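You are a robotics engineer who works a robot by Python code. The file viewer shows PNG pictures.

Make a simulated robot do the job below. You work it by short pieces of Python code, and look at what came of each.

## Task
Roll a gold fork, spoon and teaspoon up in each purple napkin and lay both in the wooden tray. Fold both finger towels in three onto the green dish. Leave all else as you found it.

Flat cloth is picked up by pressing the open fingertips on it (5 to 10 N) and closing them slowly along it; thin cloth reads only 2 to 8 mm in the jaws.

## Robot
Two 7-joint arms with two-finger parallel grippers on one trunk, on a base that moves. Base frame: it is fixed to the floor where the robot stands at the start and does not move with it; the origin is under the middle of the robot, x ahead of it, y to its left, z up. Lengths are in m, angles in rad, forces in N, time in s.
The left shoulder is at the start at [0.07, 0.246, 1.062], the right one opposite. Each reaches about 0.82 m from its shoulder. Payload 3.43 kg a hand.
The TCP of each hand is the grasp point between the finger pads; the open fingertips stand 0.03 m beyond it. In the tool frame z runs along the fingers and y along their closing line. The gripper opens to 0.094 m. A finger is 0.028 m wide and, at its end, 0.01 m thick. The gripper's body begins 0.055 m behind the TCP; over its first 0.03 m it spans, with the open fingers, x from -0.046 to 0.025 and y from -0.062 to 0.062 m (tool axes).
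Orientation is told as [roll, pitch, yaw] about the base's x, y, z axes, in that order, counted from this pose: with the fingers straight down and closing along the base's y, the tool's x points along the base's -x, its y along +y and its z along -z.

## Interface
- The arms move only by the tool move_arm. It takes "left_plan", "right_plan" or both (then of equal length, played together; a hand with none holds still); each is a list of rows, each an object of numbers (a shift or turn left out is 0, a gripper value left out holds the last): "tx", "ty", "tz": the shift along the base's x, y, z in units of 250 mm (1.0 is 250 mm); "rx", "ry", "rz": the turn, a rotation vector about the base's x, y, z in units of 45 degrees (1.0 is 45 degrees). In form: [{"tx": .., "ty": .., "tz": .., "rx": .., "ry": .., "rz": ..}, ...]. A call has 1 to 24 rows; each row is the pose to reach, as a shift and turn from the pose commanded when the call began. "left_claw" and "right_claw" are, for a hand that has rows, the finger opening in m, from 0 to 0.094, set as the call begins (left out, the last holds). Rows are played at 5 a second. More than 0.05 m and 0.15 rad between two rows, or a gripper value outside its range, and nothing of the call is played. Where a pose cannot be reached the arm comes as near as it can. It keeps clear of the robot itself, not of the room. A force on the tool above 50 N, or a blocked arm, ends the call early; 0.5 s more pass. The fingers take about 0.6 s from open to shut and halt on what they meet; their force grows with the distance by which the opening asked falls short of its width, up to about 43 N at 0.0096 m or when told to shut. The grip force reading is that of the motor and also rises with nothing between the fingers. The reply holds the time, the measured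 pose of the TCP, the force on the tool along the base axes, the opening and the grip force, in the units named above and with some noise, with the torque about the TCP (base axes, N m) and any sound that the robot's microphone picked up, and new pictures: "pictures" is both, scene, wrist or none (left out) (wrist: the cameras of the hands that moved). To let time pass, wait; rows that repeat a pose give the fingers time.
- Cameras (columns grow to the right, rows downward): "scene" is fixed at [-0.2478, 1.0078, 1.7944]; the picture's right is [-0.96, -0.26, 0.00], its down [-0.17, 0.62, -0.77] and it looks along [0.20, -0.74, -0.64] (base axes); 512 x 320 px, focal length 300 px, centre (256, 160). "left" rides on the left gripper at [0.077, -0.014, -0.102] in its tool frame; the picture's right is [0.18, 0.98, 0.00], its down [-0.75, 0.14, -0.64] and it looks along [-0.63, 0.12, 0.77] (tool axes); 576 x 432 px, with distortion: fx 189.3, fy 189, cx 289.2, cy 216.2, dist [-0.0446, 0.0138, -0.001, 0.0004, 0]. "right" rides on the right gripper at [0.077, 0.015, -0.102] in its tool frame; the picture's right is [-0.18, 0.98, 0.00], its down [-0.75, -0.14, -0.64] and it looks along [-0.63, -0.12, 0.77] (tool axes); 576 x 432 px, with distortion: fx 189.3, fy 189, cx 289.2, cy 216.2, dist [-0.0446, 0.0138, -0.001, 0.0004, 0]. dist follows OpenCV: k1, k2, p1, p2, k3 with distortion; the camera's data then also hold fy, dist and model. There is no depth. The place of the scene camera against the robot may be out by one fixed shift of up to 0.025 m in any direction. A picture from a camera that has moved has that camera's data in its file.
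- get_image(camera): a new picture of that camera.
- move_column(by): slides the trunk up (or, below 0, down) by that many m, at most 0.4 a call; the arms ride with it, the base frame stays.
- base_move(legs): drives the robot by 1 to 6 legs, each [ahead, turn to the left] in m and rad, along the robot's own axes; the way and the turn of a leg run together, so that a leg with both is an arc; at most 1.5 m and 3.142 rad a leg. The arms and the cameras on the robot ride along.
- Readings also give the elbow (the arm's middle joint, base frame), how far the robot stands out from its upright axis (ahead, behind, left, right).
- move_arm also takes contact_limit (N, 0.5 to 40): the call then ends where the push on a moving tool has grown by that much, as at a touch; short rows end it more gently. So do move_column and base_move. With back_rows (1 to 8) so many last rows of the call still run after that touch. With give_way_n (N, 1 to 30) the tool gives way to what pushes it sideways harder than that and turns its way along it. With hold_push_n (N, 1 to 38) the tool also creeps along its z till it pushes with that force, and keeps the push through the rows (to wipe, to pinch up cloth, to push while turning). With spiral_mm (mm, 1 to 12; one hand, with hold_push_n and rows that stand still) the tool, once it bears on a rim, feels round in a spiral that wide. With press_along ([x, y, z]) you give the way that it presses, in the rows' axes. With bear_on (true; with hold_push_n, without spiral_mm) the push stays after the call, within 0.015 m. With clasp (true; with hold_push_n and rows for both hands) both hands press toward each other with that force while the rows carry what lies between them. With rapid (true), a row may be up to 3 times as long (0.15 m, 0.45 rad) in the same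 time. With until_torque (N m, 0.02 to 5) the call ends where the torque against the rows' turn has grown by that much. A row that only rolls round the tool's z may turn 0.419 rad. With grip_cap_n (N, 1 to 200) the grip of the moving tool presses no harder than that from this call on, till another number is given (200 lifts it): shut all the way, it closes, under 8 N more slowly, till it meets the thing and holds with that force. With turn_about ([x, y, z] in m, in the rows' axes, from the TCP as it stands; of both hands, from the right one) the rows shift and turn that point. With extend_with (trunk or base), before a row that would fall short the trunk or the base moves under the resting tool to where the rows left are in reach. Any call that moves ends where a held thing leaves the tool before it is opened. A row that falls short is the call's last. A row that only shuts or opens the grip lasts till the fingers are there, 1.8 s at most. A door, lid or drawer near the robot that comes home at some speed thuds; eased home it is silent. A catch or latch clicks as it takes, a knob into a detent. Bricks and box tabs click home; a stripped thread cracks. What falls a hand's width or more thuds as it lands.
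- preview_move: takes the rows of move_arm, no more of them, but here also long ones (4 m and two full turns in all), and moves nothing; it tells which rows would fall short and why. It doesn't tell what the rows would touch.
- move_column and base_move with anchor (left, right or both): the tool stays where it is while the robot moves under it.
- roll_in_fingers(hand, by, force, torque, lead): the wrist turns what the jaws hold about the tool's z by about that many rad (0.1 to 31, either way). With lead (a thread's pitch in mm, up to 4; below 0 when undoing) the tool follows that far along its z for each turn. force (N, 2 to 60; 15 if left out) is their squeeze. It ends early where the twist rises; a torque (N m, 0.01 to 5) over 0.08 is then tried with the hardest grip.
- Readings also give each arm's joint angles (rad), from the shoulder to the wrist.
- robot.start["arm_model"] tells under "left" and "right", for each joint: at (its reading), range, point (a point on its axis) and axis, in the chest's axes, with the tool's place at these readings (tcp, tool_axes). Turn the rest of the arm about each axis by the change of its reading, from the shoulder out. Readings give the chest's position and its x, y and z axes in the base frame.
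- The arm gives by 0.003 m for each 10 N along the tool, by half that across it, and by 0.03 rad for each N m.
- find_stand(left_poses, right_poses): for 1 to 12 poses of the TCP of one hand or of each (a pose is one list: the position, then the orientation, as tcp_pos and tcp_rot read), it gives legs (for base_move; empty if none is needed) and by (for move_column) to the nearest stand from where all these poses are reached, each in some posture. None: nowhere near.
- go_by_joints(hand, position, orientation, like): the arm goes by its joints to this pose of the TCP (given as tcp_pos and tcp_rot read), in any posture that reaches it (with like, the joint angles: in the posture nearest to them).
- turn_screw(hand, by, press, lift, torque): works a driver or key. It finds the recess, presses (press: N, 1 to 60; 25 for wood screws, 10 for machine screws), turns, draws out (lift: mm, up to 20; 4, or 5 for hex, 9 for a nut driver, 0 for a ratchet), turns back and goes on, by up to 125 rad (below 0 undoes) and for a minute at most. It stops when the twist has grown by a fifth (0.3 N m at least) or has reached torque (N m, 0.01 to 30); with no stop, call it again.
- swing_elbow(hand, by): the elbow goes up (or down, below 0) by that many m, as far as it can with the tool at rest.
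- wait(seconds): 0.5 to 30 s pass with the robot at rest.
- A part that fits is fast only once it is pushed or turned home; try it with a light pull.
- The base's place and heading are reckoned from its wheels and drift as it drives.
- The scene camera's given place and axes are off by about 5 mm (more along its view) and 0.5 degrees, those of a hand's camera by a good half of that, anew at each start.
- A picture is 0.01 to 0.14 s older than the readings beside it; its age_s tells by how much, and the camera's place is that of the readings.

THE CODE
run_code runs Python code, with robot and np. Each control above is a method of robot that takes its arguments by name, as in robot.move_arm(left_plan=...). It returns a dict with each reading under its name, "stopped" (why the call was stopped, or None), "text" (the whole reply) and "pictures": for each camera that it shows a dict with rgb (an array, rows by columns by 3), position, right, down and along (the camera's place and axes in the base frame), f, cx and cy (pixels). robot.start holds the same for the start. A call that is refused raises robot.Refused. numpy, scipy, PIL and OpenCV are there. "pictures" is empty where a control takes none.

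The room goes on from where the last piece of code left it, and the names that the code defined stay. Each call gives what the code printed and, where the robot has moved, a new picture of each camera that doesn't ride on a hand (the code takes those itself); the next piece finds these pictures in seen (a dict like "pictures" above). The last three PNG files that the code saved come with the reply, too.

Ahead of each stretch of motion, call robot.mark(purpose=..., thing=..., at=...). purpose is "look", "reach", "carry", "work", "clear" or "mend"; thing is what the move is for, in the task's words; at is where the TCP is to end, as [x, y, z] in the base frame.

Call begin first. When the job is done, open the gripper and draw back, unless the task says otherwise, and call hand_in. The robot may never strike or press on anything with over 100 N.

Request:
begin()

```text
The code runs in /workdir/runs/start0.
t: 0.0
left_tcp_pos: [0.4343, 0.2967, 1.0218]
left_tcp_rot: [0.0, 0.002, -0.002]
left_contact_force: [0.0, 0.0, 0.0]
left_wrist_torque: [0.0, 0.0, 0.0]
left_finger_gap: 0.0941
left_gripper_force: 0.1
left_joint angles: [2.958, -0.307, -0.33, 1.965, 0.761, -1.33, -0.087]
left_elbow: [0.148, 0.168, 1.331]
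right_tcp_pos: [0.4779, -0.4845, 0.9968]
right_tcp_rot: [-0.002, 0.004, 0.004]
right_contact_force: [0.0, 0.0, 0.0]
right_wrist_torque: [0.0, 0.0, 0.0]
right_finger_gap: 0.0941
right_gripper_force: 0.0
right_joint angles: [2.71, 0.208, -0.499, 1.546, 0.405, -1.325, -0.183]
right_elbow: [0.211, -0.32, 1.306]
trunk travel left (down, up): [-0.642, 0.198]
robot x, y, heading: [0.0005, 0.0012, -0.001]
stands out: [0.53, 0.27, 0.36, 0.55]
chest position: [0.0001, -0.0001, 1.0618]
chest axes: [[1.0, 0.0, -0.0001], [0.0, 1.0, 0.0001], [0.0001, -0.0001, 1.0]]
at 0 s; pictures: scene
```

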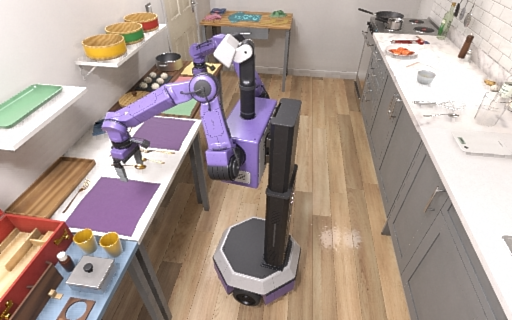

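```python
import numpy as np, cv2
from PIL import Image
print(robot.start.keys())
print(robot.start['text'])
print(robot.start['arm_model'])
ims={}
for c in ['scene','left','right']:
    r=robot.get_image(camera=c)
    p=r['pictures'][c]
    ims[c]=p
    print(c,{k:v for k,v in p.items() if k!='rgb'})
    im=Image.fromarray(p['rgb'])
    im.resize((im.width*(3 if c=='scene' else 2),im.height*(3 if c=='scene' else 2)),Image.LANCZOS).save(f'{c}0.png')
```

```text
dict_keys(['stopped', 'text', 't', 'left_tcp_pos', 'left_tcp_rot', 'left_contact_force', 'left_wrist_torque', 'left_finger_gap', 'left_gripper_force', 'left_joint angles', 'left_elbow', 'right_tcp_pos', 'right_tcp_rot', 'right_contact_force', 'right_wrist_torque', 'right_finger_gap', 'right_gripper_force', 'right_joint angles', 'right_elbow', 'trunk travel left (down, up)', 'robot x, y, heading', 'stands out', 'chest position', 'chest axes', 'pictures', 'arm_model'])
t: 0.0
left_tcp_pos: [0.4343, 0.2967, 1.0218]
left_tcp_rot: [0.0, 0.002, -0.002]
left_contact_force: [0.0, 0.0, 0.0]
left_wrist_torque: [0.0, 0.0, 0.0]
left_finger_gap: 0.0941
left_gripper_force: 0.1
left_joint angles: [2.958, -0.307, -0.33, 1.965, 0.761, -1.33, -0.087]
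left_elbow: [0.148, 0.168, 1.331]
right_tcp_pos: [0.4779, -0.4845, 0.9968]
right_tcp_rot: [-0.002, 0.004, 0.004]
right_contact_force: [0.0, 0.0, 0.0]
right_wrist_torque: [0.0, 0.0, 0.0]
right_finger_gap: 0.0941
right_gripper_force: 0.0
right_joint angles: [2.71, 0.208, -0.499, 1.546, 0.405, -1.325, -0.183]
right_elbow: [0.211, -0.32, 1.306]
trunk travel left (down, up): [-0.642, 0.198]
robot x, y, heading: [0.0005, 0.0012, -0.001]
stands out: [0.53, 0.27, 0.36, 0.55]
chest position: [0.0001, -0.0001, 1.0618]
chest axes: [[1.0, 0.0, -0.0001], [0.0, 1.0, 0.0001], [0.0001, -0.0001, 1.0]]
{'left': {'at': [2.95851, -0.3077, -0.32899, 1.96489, 0.76096, -1.33046, -0.08796], 'range': [[-1.15192, 2.96706], [-0.40143, 2.56563], [-2.56563, 2.56563], [0.03491, 2.51327], [-2.86234, 2.86234], [-2.86234, 2.86234], [-3.00197, 3.00197]], 'point': [[0.0699, 0.1772, 0.0001], [0.0699, 0.2464, 0.0001], [0.0849, 0.2201, 0.0815], [0.1482, 0.1678, 0.2691], [0.2503, 0.2059, 0.2479], [0.4344, 0.297, 0.1501], [0.4343, 0.297, 0.0951]], 'axis': [[0.0, -1.0, 0.0001], [-0.9833, 0.0, 0.1819], [-0.1734, 0.3028, -0.9371], [-0.2656, 0.9019, 0.3406], [-0.8091, -0.4006, 0.43], [0.075, -0.8623, 0.5007], [0.0013, 0.0008, 1.0]], 'slides': [False, False, False, False, False, False, False], 'tcp': [0.4341, 0.2969, -0.0399], 'tool_axes': [[-1.0, 0.0021, 0.0013], [0.0021, 1.0, -0.0008], [-0.0013, -0.0008, -1.0]]}, 'right': {'at': [2.71102, 0.20804, -0.49882, 1.54723, 0.40561, -1.32401, -0.18256], 'range': [[-1.15192, 2.96706], [-0.40143, 2.56563], [-2.56563, 2.56563], [0.03491, 2.51327], [-2.86234, 2.86234], [-2.86234, 2.86234], [-3.00197, 3.00197]], 'point': [[0.0699, -0.177, 0.0001], [0.0699, -0.2462, 0.0001], [0.1053, -0.2641, 0.0773], [0.2105, -0.3199, 0.244], [0.3041, -0.3763, 0.2242], [0.4784, -0.4838, 0.1252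], [0.4782, -0.4839, 0.0702]], 'axis': [[0.0, -1.0, 0.0001], [0.9088, 0.0, -0.4172], [0.4082, -0.2065, 0.8892], [0.5104, 0.8592, -0.0348], [0.7663, -0.4728, -0.435], [-0.1562, -0.8534, -0.4974], [-0.0038, -0.0026, -1.0]], 'slides': [False, False, False, False, False, False, False], 'tcp': [0.4777, -0.4843, -0.0648], 'tool_axes': [[-1.0, -0.0034, 0.0038], [-0.0034, 1.0, -0.0026], [-0.0038, -0.0026, -1.0]]}}
scene {'position': array([-0.2478,  1.0078,  1.7944]), 'right': array([-0.9647, -0.2632,  0.    ]), 'down': array([-0.169 ,  0.6193, -0.7668]), 'along': array([ 0.2018, -0.7397, -0.6419]), 'f': 299.9, 'cx': 256.0, 'cy': 160.0, 'age_s': 0.134}
left {'position': array([0.3571, 0.2825, 1.1236]), 'right': array([-0.1824,  0.9832,  0.001 ]), 'down': array([0.7549, 0.1394, 0.6408]), 'along': array([ 0.63  ,  0.1177, -0.7677]), 'f': 189.3, 'cx': 289.2, 'cy': 216.2, 'fy': 189.0, 'dist': array([-0.0446,  0.0138, -0.001 ,  0.0004,  0.    ]), 'model': 'radial', 'age_s': 0.117}
right {'position': array([ 0.4008, -0.4699,  1.099 ]), 'right': array([ 0.1806,  0.9835, -0.0019]), 'down': array([ 0.7566, -0.1377,  0.6392]), 'along': array([ 0.6285, -0.1169, -0.769 ]), 'f': 189.3, 'cx': 289.2, 'cy': 216.2, 'fy': 189.0, 'dist': array([-0.0446,  0.0138, -0.001 ,  0.0004,  0.    ]), 'model': 'radial', 'age_s': 0.12}
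at 0 s; pictures: scene0.png, left0.png, right0.png
```

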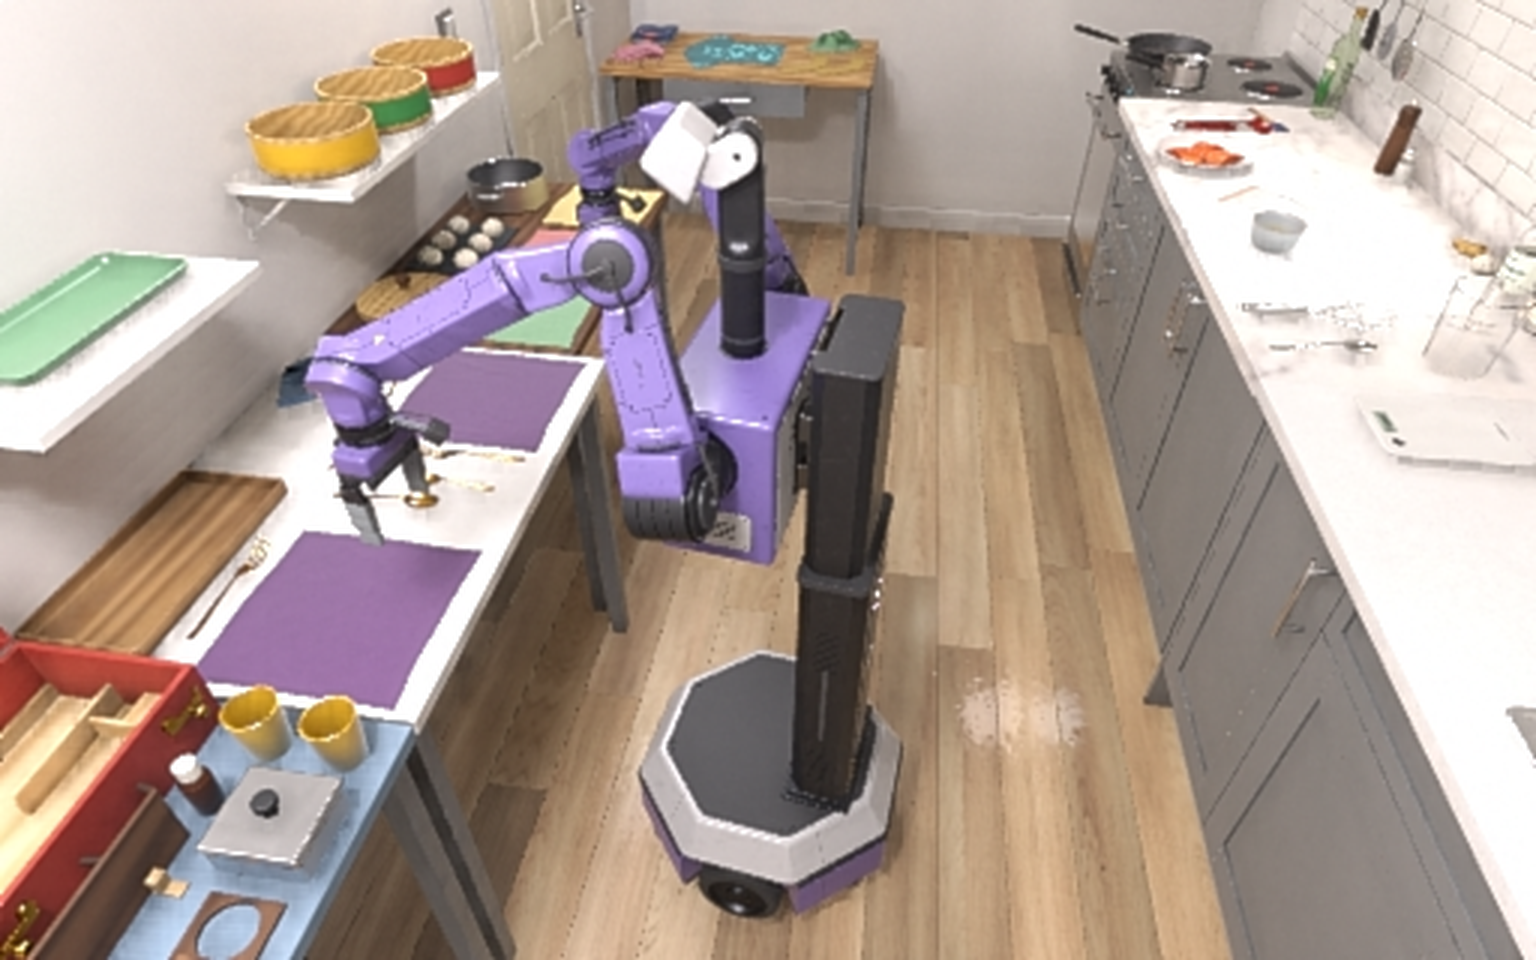

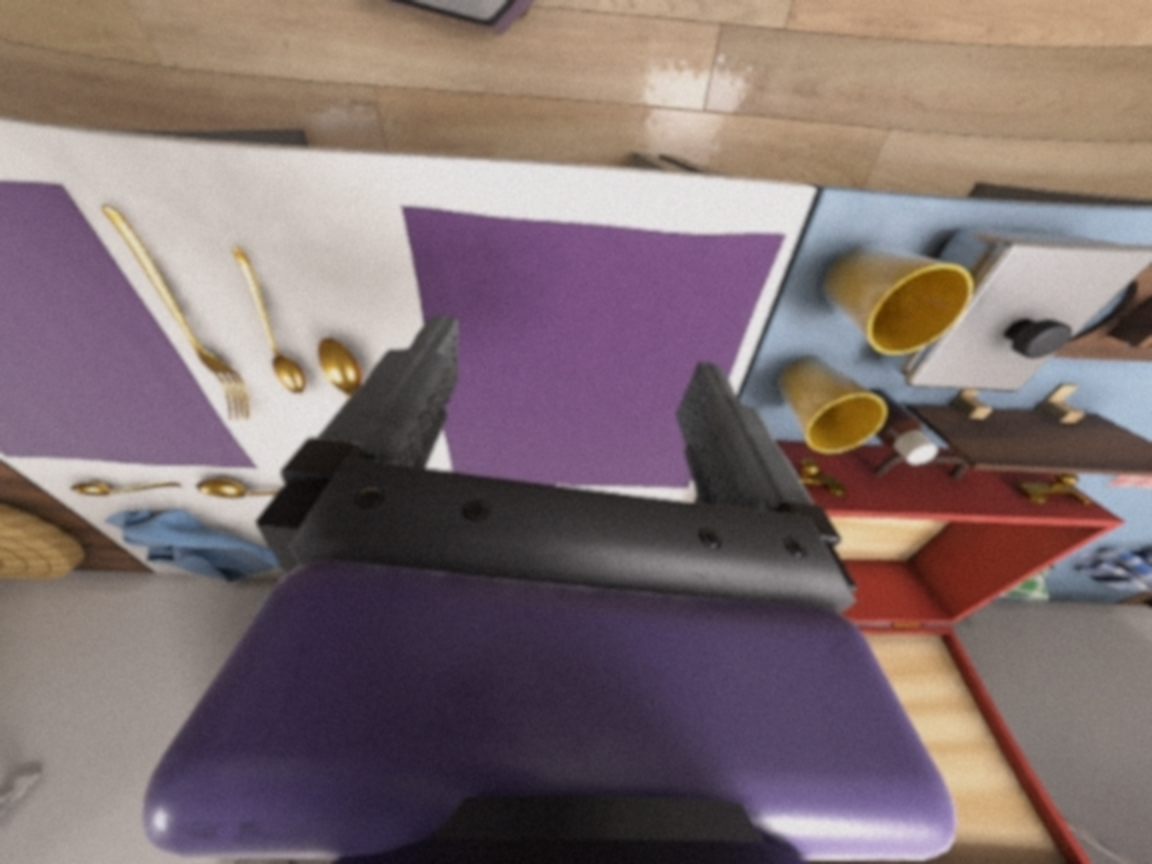

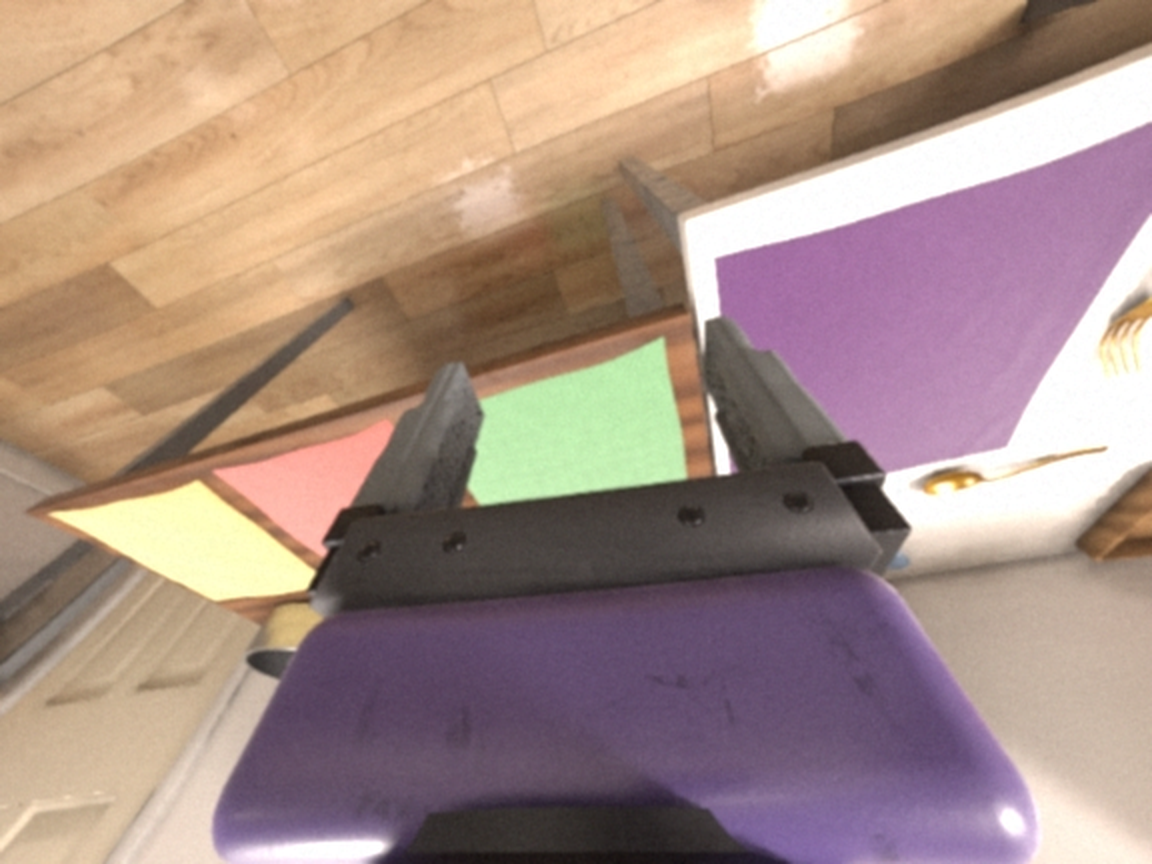

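```python
def grab(c,n=6):
    acc=None
    for i in range(n):
        p=robot.get_image(camera=c)['pictures'][c]
        a=p['rgb'].astype(np.float32)
        acc=a if acc is None else acc+a
    p=dict(p); p['rgb']=(acc/n).clip(0,255).astype(np.uint8)
    return p
def crop(p,box,s,name):
    im=Image.fromarray(p['rgb']).crop(box)
    im.resize((im.width*s,im.height*s),Image.BICUBIC).save(name)
S0=grab('scene',10);L0=grab('left',8);R0=grab('right',8)
crop(S0,(80,0,310,130),6,'a.png')
crop(S0,(0,80,220,260),6,'b.png')
crop(R0,(0,130,400,380),4,'c.png')
```

```text
at 0 s; pictures: a.png, b.png, c.png
```

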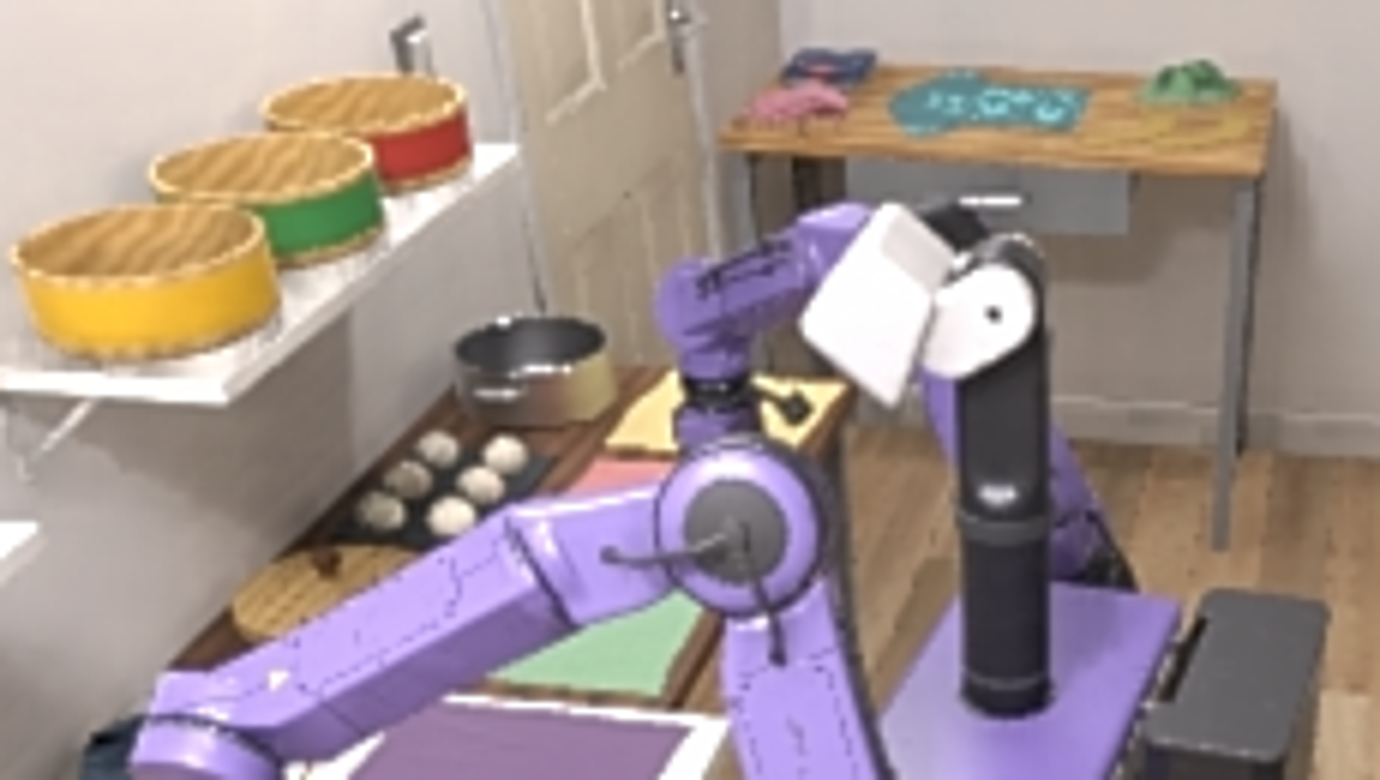

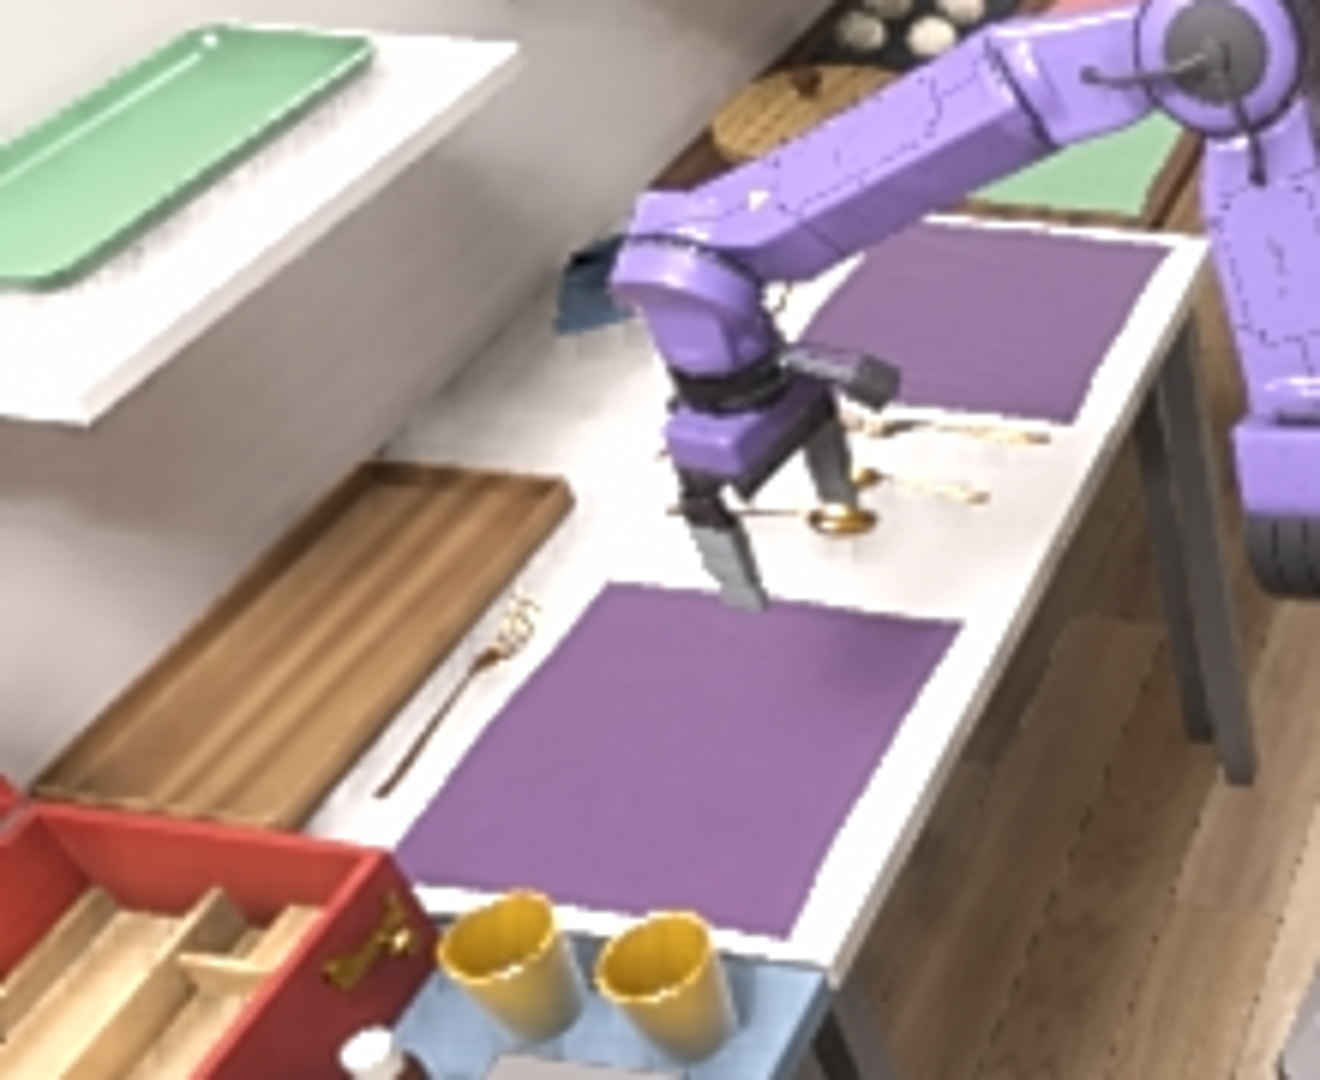

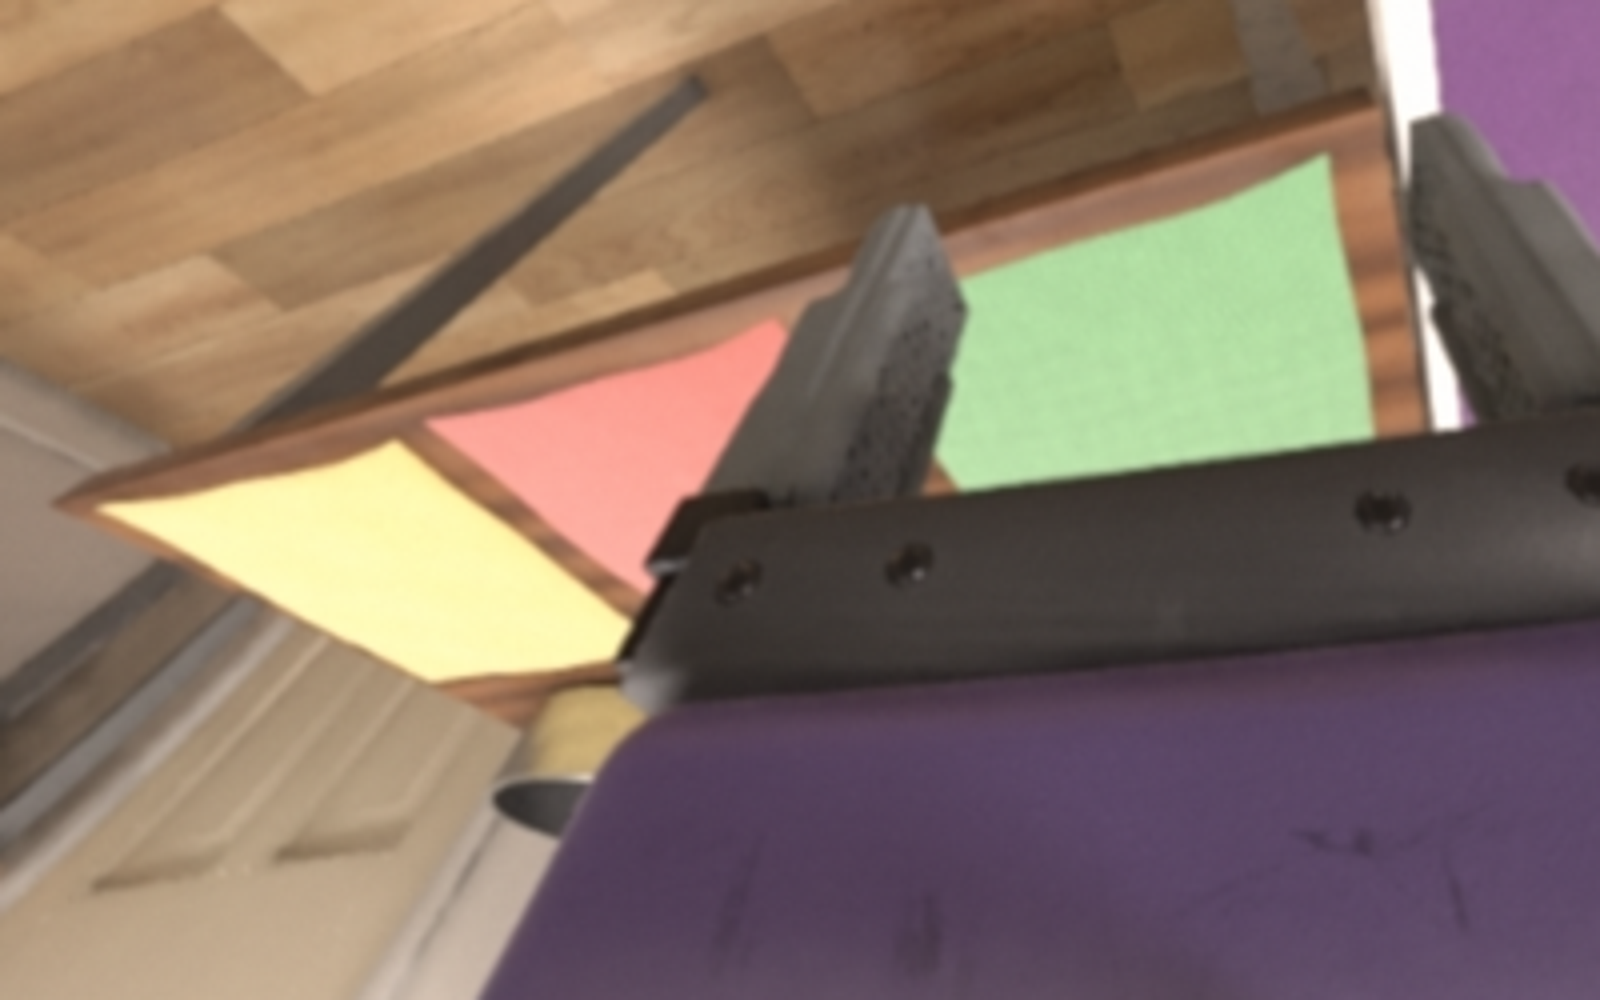

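```python
def Kd(p):
    K=np.array([[p['f'],0,p['cx']],[0,p.get('fy',p['f']),p['cy']],[0,0,1.]])
    d=np.array(p.get('dist',np.zeros(5)),float)
    return K,d
def Rc(p): return np.stack([p['right'],p['down'],p['along']],1)
def ray(p,uv):
    K,d=Kd(p)
    n=cv2.undistortPointsIter(np.array(uv,float).reshape(1,1,2),K,d,None,None,(3,50,1e-9)).ravel()
    v=Rc(p)@np.array([n[0],n[1],1.]); return np.array(p['position']),v/np.linalg.norm(v)
def onz(p,uv,z):
    o,v=ray(p,uv); return o+v*(z-o[2])/v[2]
def proj(p,P):
    P=np.asarray(P,float); sh=P.shape[:-1]
    c=(P.reshape(-1,3)-p['position'])@Rc(p)
    K,d=Kd(p)
    zz=np.where(c[:,2]>1e-3,c[:,2],np.nan)
    x=c[:,0]/zz;y=c[:,1]/zz;r2=x*x+y*y
    f=1+d[0]*r2+d[1]*r2*r2+d[4]*r2**3
    xd=x*f+2*d[2]*x*y+d[3]*(r2+2*x*x); yd=y*f+d[2]*(r2+2*y*y)+2*d[3]*x*y
    return np.stack([K[0,0]*xd+K[0,2],K[1,1]*yd+K[1,2]],1).reshape(*sh,2)
def tri(obs):
    A=np.zeros((3,3));b=np.zeros(3);rs=[]
    for p,uv in obs:
        o,v=ray(p,uv);M=np.eye(3)-np.outer(v,v);A+=M;b+=M@o;rs.append((o,M))
    X=np.linalg.solve(A,b)
    return X,[float(np.linalg.norm(M@(X-o))) for o,M in rs]
def ortho(p,z,xr,yr,res=0.001,grid=0.05,name=None):
    # up = +x, left = +y
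    xs=np.arange(xr[1],xr[0],-res);ys=np.arange(yr[1],yr[0],-res)
    X,Y=np.meshgrid(xs,ys,indexing='ij')
    uv=np.nan_to_num(proj(p,np.stack([X,Y,np.full_like(X,z)],-1)),nan=-10).astype(np.float32)
    im=cv2.remap(p['rgb'],uv[...,0],uv[...,1],cv2.INTER_CUBIC)
    if grid:
        ov=im.copy()
        for x in np.arange(np.ceil(xr[0]/grid)*grid,xr[1],grid):
            r=int(round((xr[1]-x)/res));cv2.line(ov,(0,r),(im.shape[1],r),(0,200,255),1)
        for y in np.arange(np.ceil(yr[0]/grid)*grid,yr[1],grid):
            c=int(round((yr[1]-y)/res));cv2.line(ov,(c,0),(c,im.shape[0]),(0,200,255),1)
        im=cv2.addWeighted(im,0.7,ov,0.3,0)
        for x in np.arange(np.ceil(xr[0]/grid)*grid,xr[1],grid):
            r=int(round((xr[1]-x)/res));cv2.putText(im,f'{x:.2f}',(2,r-2),0,0.4,(255,0,0),1,cv2.LINE_AA)
        for y in np.arange(np.ceil(yr[0]/grid)*grid,yr[1],grid):
            c=int(round((yr[1]-y)/res));cv2.putText(im,f'{y:.2f}',(c-14,12),0,0.4,(255,0,0),1,cv2.LINE_AA)
    if name: Image.fromarray(im).save(name)
    return im
np.set_printoptions(precision=4,suppress=True)
def sb(u,v): return (u/6-0.5+0,v/6-0.5+80)
def h2(u,v): return (u/2-0.5,v/2-0.5)
print(tri([(S0,sb(963,622)),(L0,h2(402,206))]))
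print(tri([(S0,sb(790,940)),(L0,h2(783,235))]))
print(tri([(S0,sb(1076,422)),(L0,h2(62,184))]))
print(tri([(S0,sb(1172,246)),(R0,h2(716,258))]))
print(tri([(L0,h2(257,467)),(R0,h2(1007,446))]))
print(tri([(S0,sb(830,968)),(L0,h2(817,187))]))
print(tri([(S0,sb(1212,240)),(R0,h2(684,218))]))
```

```text
(array([0.4214, 0.182 , 0.8466]), [0.005520793724928713, 0.005520793724928654])
(array([0.4002, 0.4509, 0.8129]), [0.008902034296459114, 0.008902034296459116])
(array([ 0.4445, -0.0388,  0.8517]), [0.009344065040643057, 0.009344065040642995])
(array([ 0.5033, -0.3836,  0.8118]), [0.011303373685162469, 0.011303373685162531])
(array([ 0.7522, -0.0537,  0.7965]), [0.0006520832966857637, 0.0006520832966855137])
(array([0.3662, 0.4606, 0.8095]), [0.0084390178542727, 0.008439017854272614])
(array([ 0.4712, -0.4065,  0.8121]), [0.009691480843770878, 0.009691480843770887])
at 0 s; pictures: none, as the robot has not moved
```

```python
ortho(L0,0.80,(0.3,1.15),(-0.6,0.65),name='a.png')
ortho(R0,0.80,(0.3,1.15),(-0.9,0.35),name='b.png')
ortho(S0,0.80,(0.3,1.15),(-0.6,0.65),name='c.png')
```

```text
at 0 s; pictures: a.png, b.png, c.png
```

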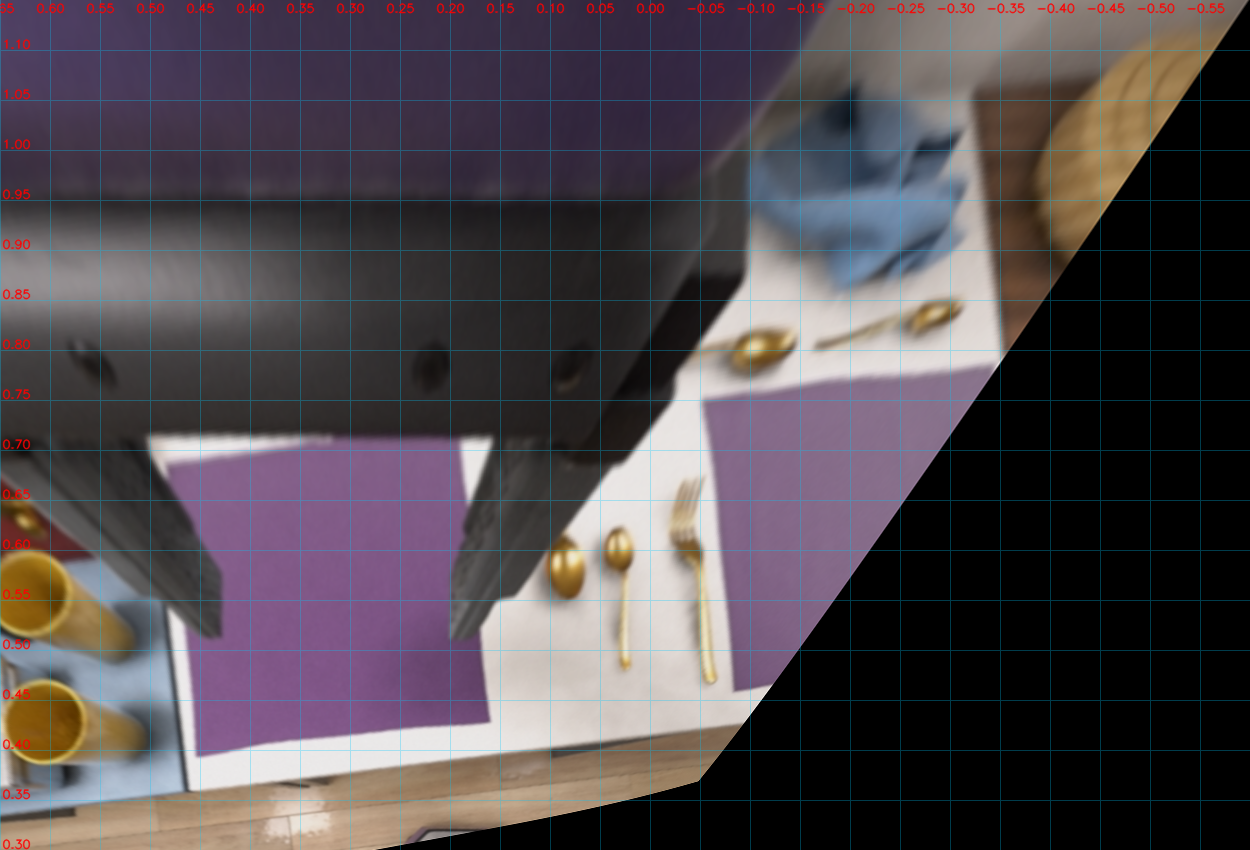

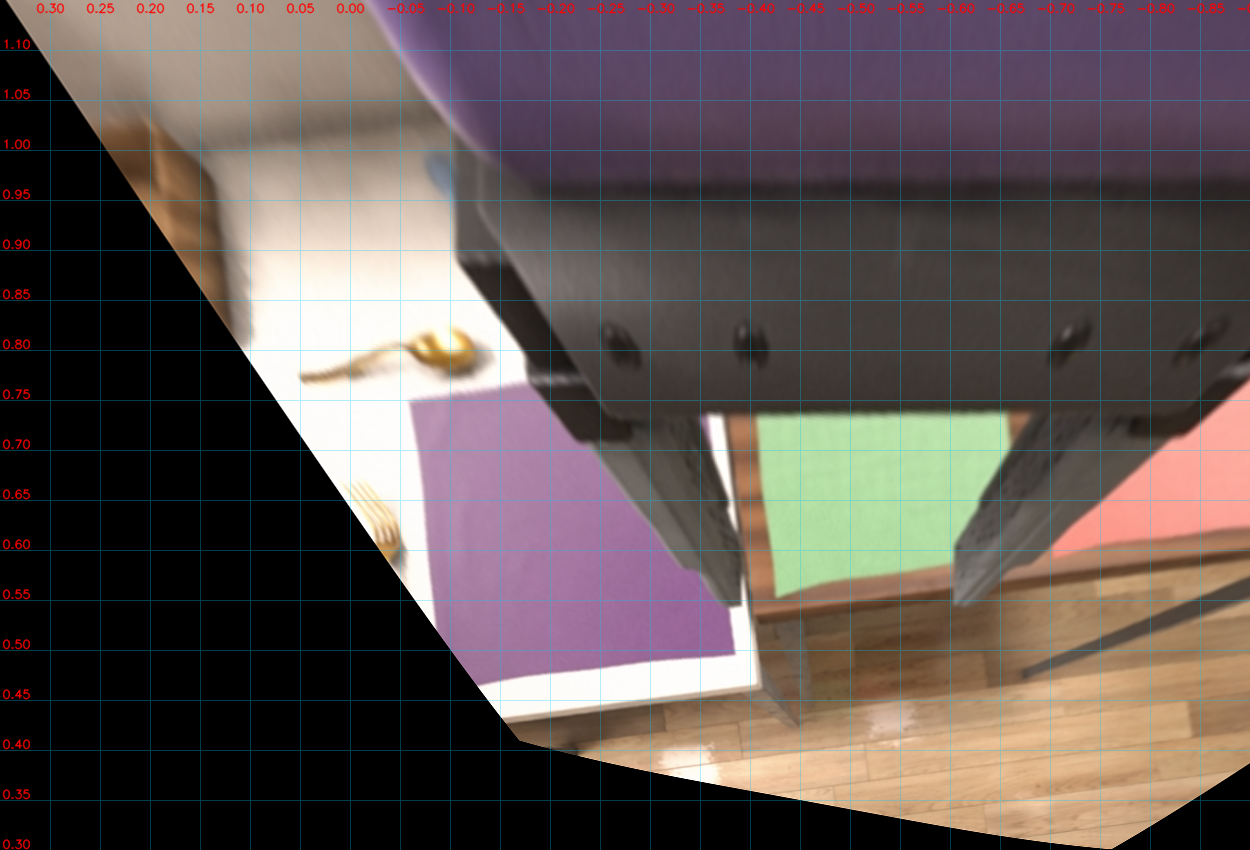

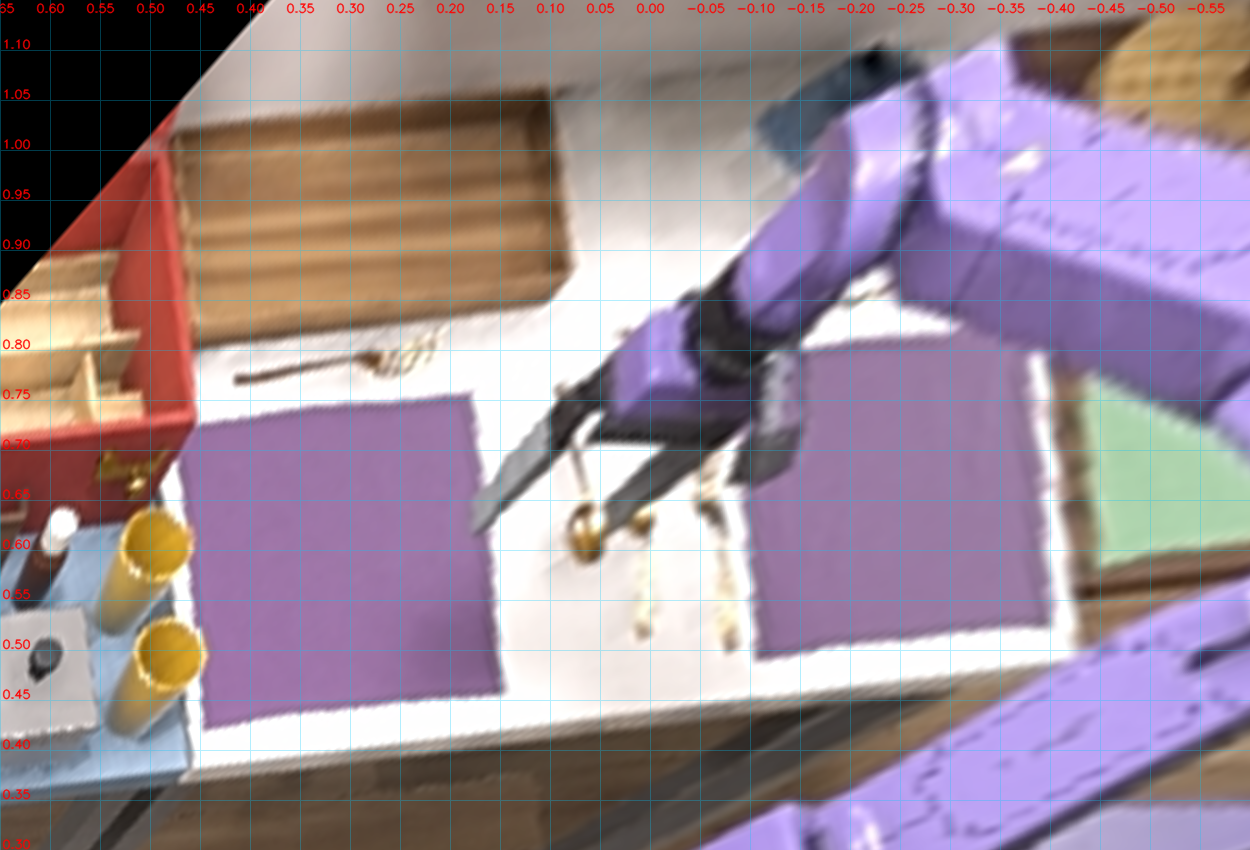

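```python
L0=grab('left',16)
crop(L0,(20,220,170,320),9,'a.png')
crop(L0,(440,230,576,340),9,'b.png')
TH=np.radians(7.0)
U=np.array([np.cos(TH),np.sin(TH),0]);V=np.array([-np.sin(TH),np.cos(TH),0]);Z=np.array([0,0,1.])
def toT(P): P=np.asarray(P); return np.array([P@U,P@V,P[2]])
# scene camera shift from matched points
pts=[(sb(963,622),onz(L0,h2(402,206),0.8)),(sb(790,940),onz(L0,h2(783,235),0.8)),(sb(1076,422),onz(L0,h2(62,184),0.8)),(sb(1172,246),onz(R0,h2(716,258),0.8)),(sb(830,968),onz(L0,h2(817,187),0.8)),(sb(1212,240),onz(R0,h2(684,218),0.8)),
 (sb(752,607),np.array([0.4343,0.2967+0.052,0.992]))]
from scipy.optimize import least_squares
def f(x):
    p=dict(S0);p['position']=S0['position']+x
    return np.concatenate([proj(p,P)-np.array(uv) for uv,P in pts]+[x*50])
s=least_squares(f,np.zeros(3));print(s.x,s.fun)
SOFF=s.x
Sc=dict(S0);Sc['position']=S0['position']+SOFF
def onu(p,uv,u):
    o,v=ray(p,uv); return o+v*(u-o@U)/(v@U)
for z in [1.1,1.15,1.2,1.25,1.3]:
    print(z,[toT(onz(Sc,sb(*q),z)) for q in [(518,45),(85,420),(215,25),(372,40),(50,280)]])
```

```text
[-0.0133 -0.0026 -0.0169] [ 0.691   0.5107  0.0296 -0.0906 -0.3343  1.4155  0.7333 -0.0988  0.0606
 -1.0407  0.4132 -0.366  -0.9977  0.094  -0.6647 -0.13   -0.8446]
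1.1 [array([ 0.8963, -0.2085,  1.1   ]), array([0.8691, 0.2971, 1.1   ]), array([ 1.1703, -0.2061,  1.1   ]), array([ 1.0216, -0.1995,  1.1   ]), array([1.0093, 0.1615, 1.1   ])]
1.15 [array([ 0.8201, -0.1171,  1.15  ]), array([0.7949, 0.3511, 1.15  ]), array([ 1.0739, -0.115 ,  1.15  ]), array([ 0.9362, -0.1088,  1.15  ]), array([0.9248, 0.2256, 1.15  ])]
1.2 [array([ 0.7439, -0.0258,  1.2   ]), array([0.7206, 0.4052, 1.2   ]), array([ 0.9774, -0.0238,  1.2   ]), array([ 0.8507, -0.0181,  1.2   ]), array([0.8402, 0.2896, 1.2   ])]
1.25 [array([0.6676, 0.0656, 1.25  ]), array([0.6464, 0.4592, 1.25  ]), array([0.881 , 0.0674, 1.25  ]), array([0.7652, 0.0726, 1.25  ]), array([0.7556, 0.3537, 1.25  ])]
1.3 [array([0.5914, 0.157 , 1.3   ]), array([0.5722, 0.5133, 1.3   ]), array([0.7845, 0.1586, 1.3   ]), array([0.6797, 0.1633, 1.3   ]), array([0.6711, 0.4178, 1.3   ])]
at 0 s; pictures: a.png, b.png
```

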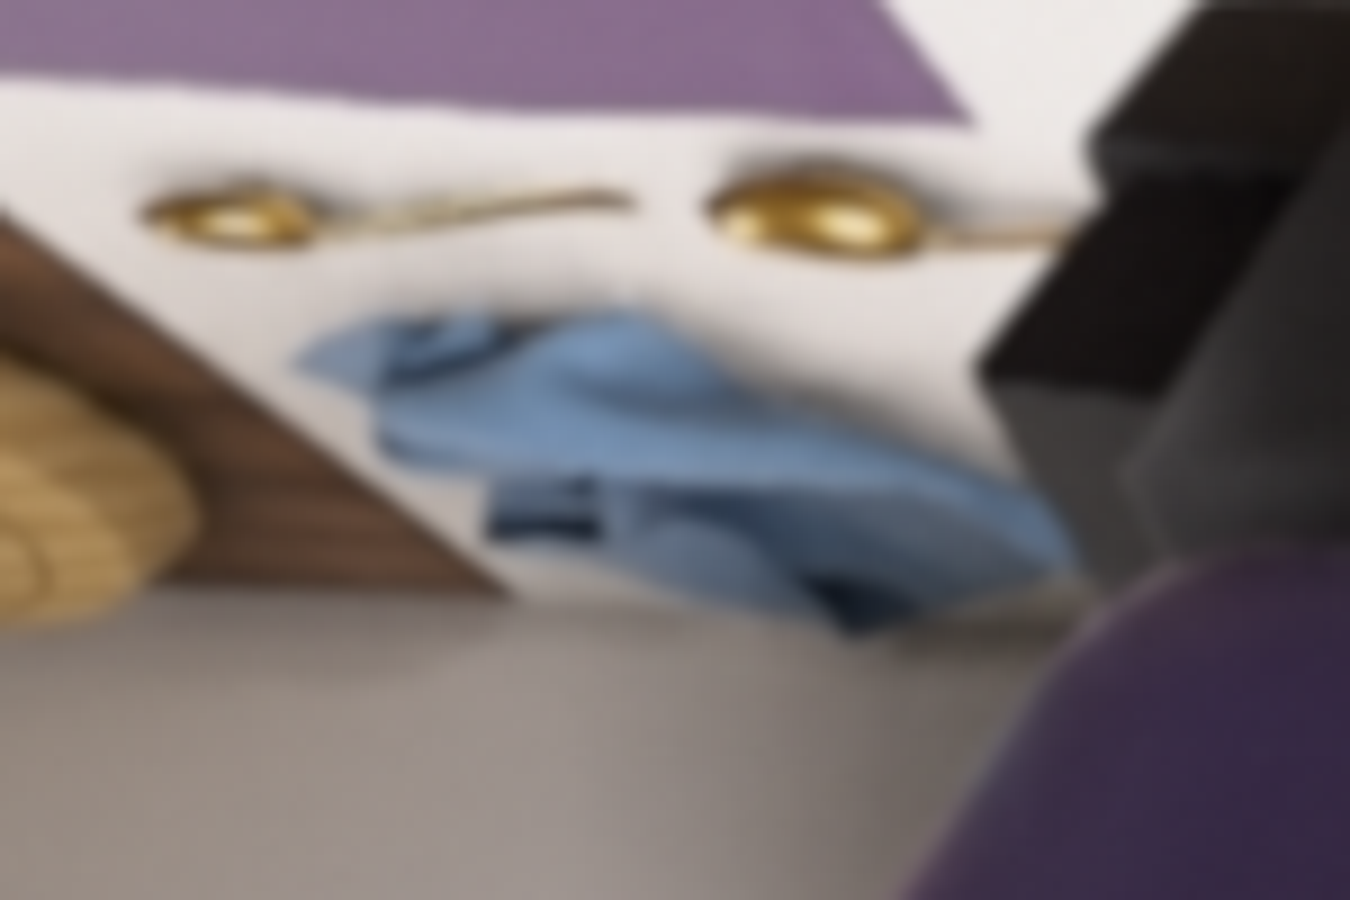

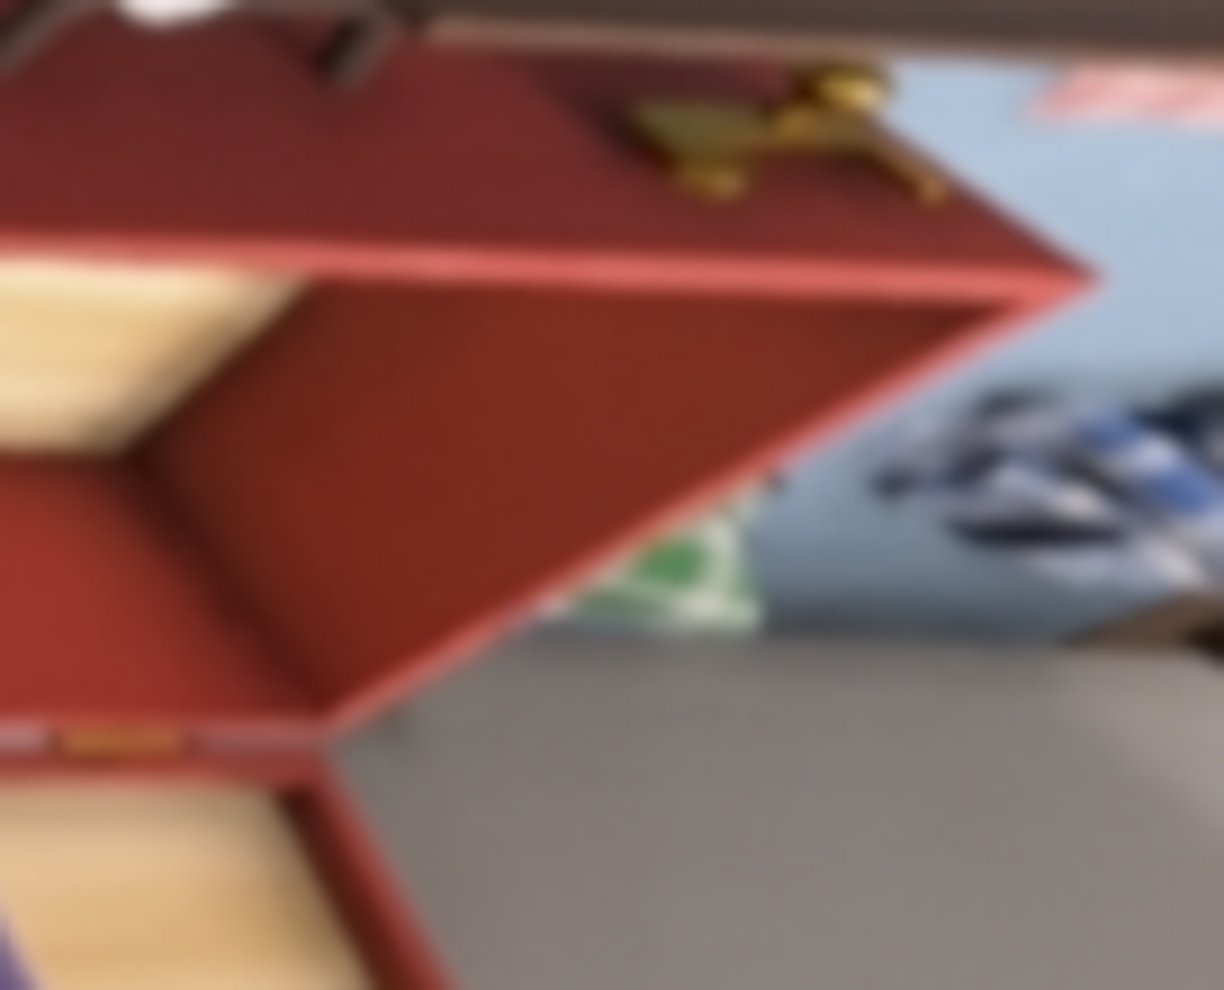

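```python
from scipy.spatial.transform import Rotation as Rot, Slerp
R0m=np.diag([-1.,1,-1])
RT=Rot.from_euler('z',TH).as_matrix()
def W(u,v,z): return u*U+v*V+z*Z
def rpy2R(e): return Rot.from_euler('xyz',e).as_matrix()@R0m
def R2rpy(R): return Rot.from_matrix(R@R0m).as_euler('xyz')
def ori(yaw=0,fwd=0,left=0):
    # table-frame: yaw about vertical, then fingers lean forward (+u) by fwd, to the left (+v) by left (deg)
    return RT@Rot.from_euler('x',left,degrees=True).as_matrix()@Rot.from_euler('y',-fwd,degrees=True).as_matrix()@Rot.from_euler('z',yaw,degrees=True).as_matrix()@R0m
last=robot.start
cmd={h:(np.array(last[h+'_tcp_pos']),rpy2R(last[h+'_tcp_rot'])) for h in ['left','right']}
def row(h,P,R):
    d=(P-cmd[h][0])/0.25; r=Rot.from_matrix(R@cmd[h][1].T).as_rotvec()/(np.pi/4)
    return dict(tx=float(d[0]),ty=float(d[1]),tz=float(d[2]),rx=float(r[0]),ry=float(r[1]),rz=float(r[2]))
r=robot.preview_move(left_plan=[row('left',W(0.62,0.25,0.85),ori(90)),row('left',W(0.70,0.25,0.83),ori(90)),row('left',W(0.76,0.25,0.83),ori(90))])
print(r['text']);print(r.keys())
def pl(P,R): return [float(x) for x in P]+[float(x) for x in R2rpy(R)]
print(robot.find_stand(left_poses=[pl(W(0.78,0.25,0.83),ori(90)),pl(W(0.47,0.34,0.83),ori(90))],right_poses=[pl(W(0.8,-0.35,0.83),ori(90)),pl(W(0.47,0.17,0.83),ori(90)),pl(W(0.72,0.17,0.83),ori(90))]))
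Sx=grab('scene',10)
crop(Sx,(170,70,330,320),5,'a.png')
for n,P in dict(a=[0,0,0],b=[0.15,0.177,1.062],c=[0.15,0.15,0.9],d=[0.1,0.15,0.95],e=[0.27,0,0.2],f=[0.07,0.246,1.062]).items(): print(n,(proj(Sc,np.array(P))-[170,70])*5)
```

```text
left hand would fall short: row 3 (row 3: the arm is stretched; short by 0.035 m and 0.0 rad; no clear posture reaches the last pose from here; it does with the base 0.1 m ahead and 0.0 to the left; it does with the tool turned by [0.07, -0.524, 0.0] rad about the base axes; with extend_with the robot looks for a place from which the rows are in reach)
dict_keys(['stopped', 'text', 'left hand would fall short', 'pictures'])
{'stopped': None, 'text': 'legs: [[0.3, 0.0], [0.0, 0.524]]\nby: 0.1', 'legs': [[0.3, 0.0], [0.0, 0.524]], 'by': 0.1, 'pictures': {}}
a [439.8235 989.0069]
b [198.1013 406.2074]
c [228.9125 536.5034]
d [280.5409 503.2108]
e [230.602  850.2462]
f [265.1372 481.0523]
at 0 s; pictures: scene, a.png
```

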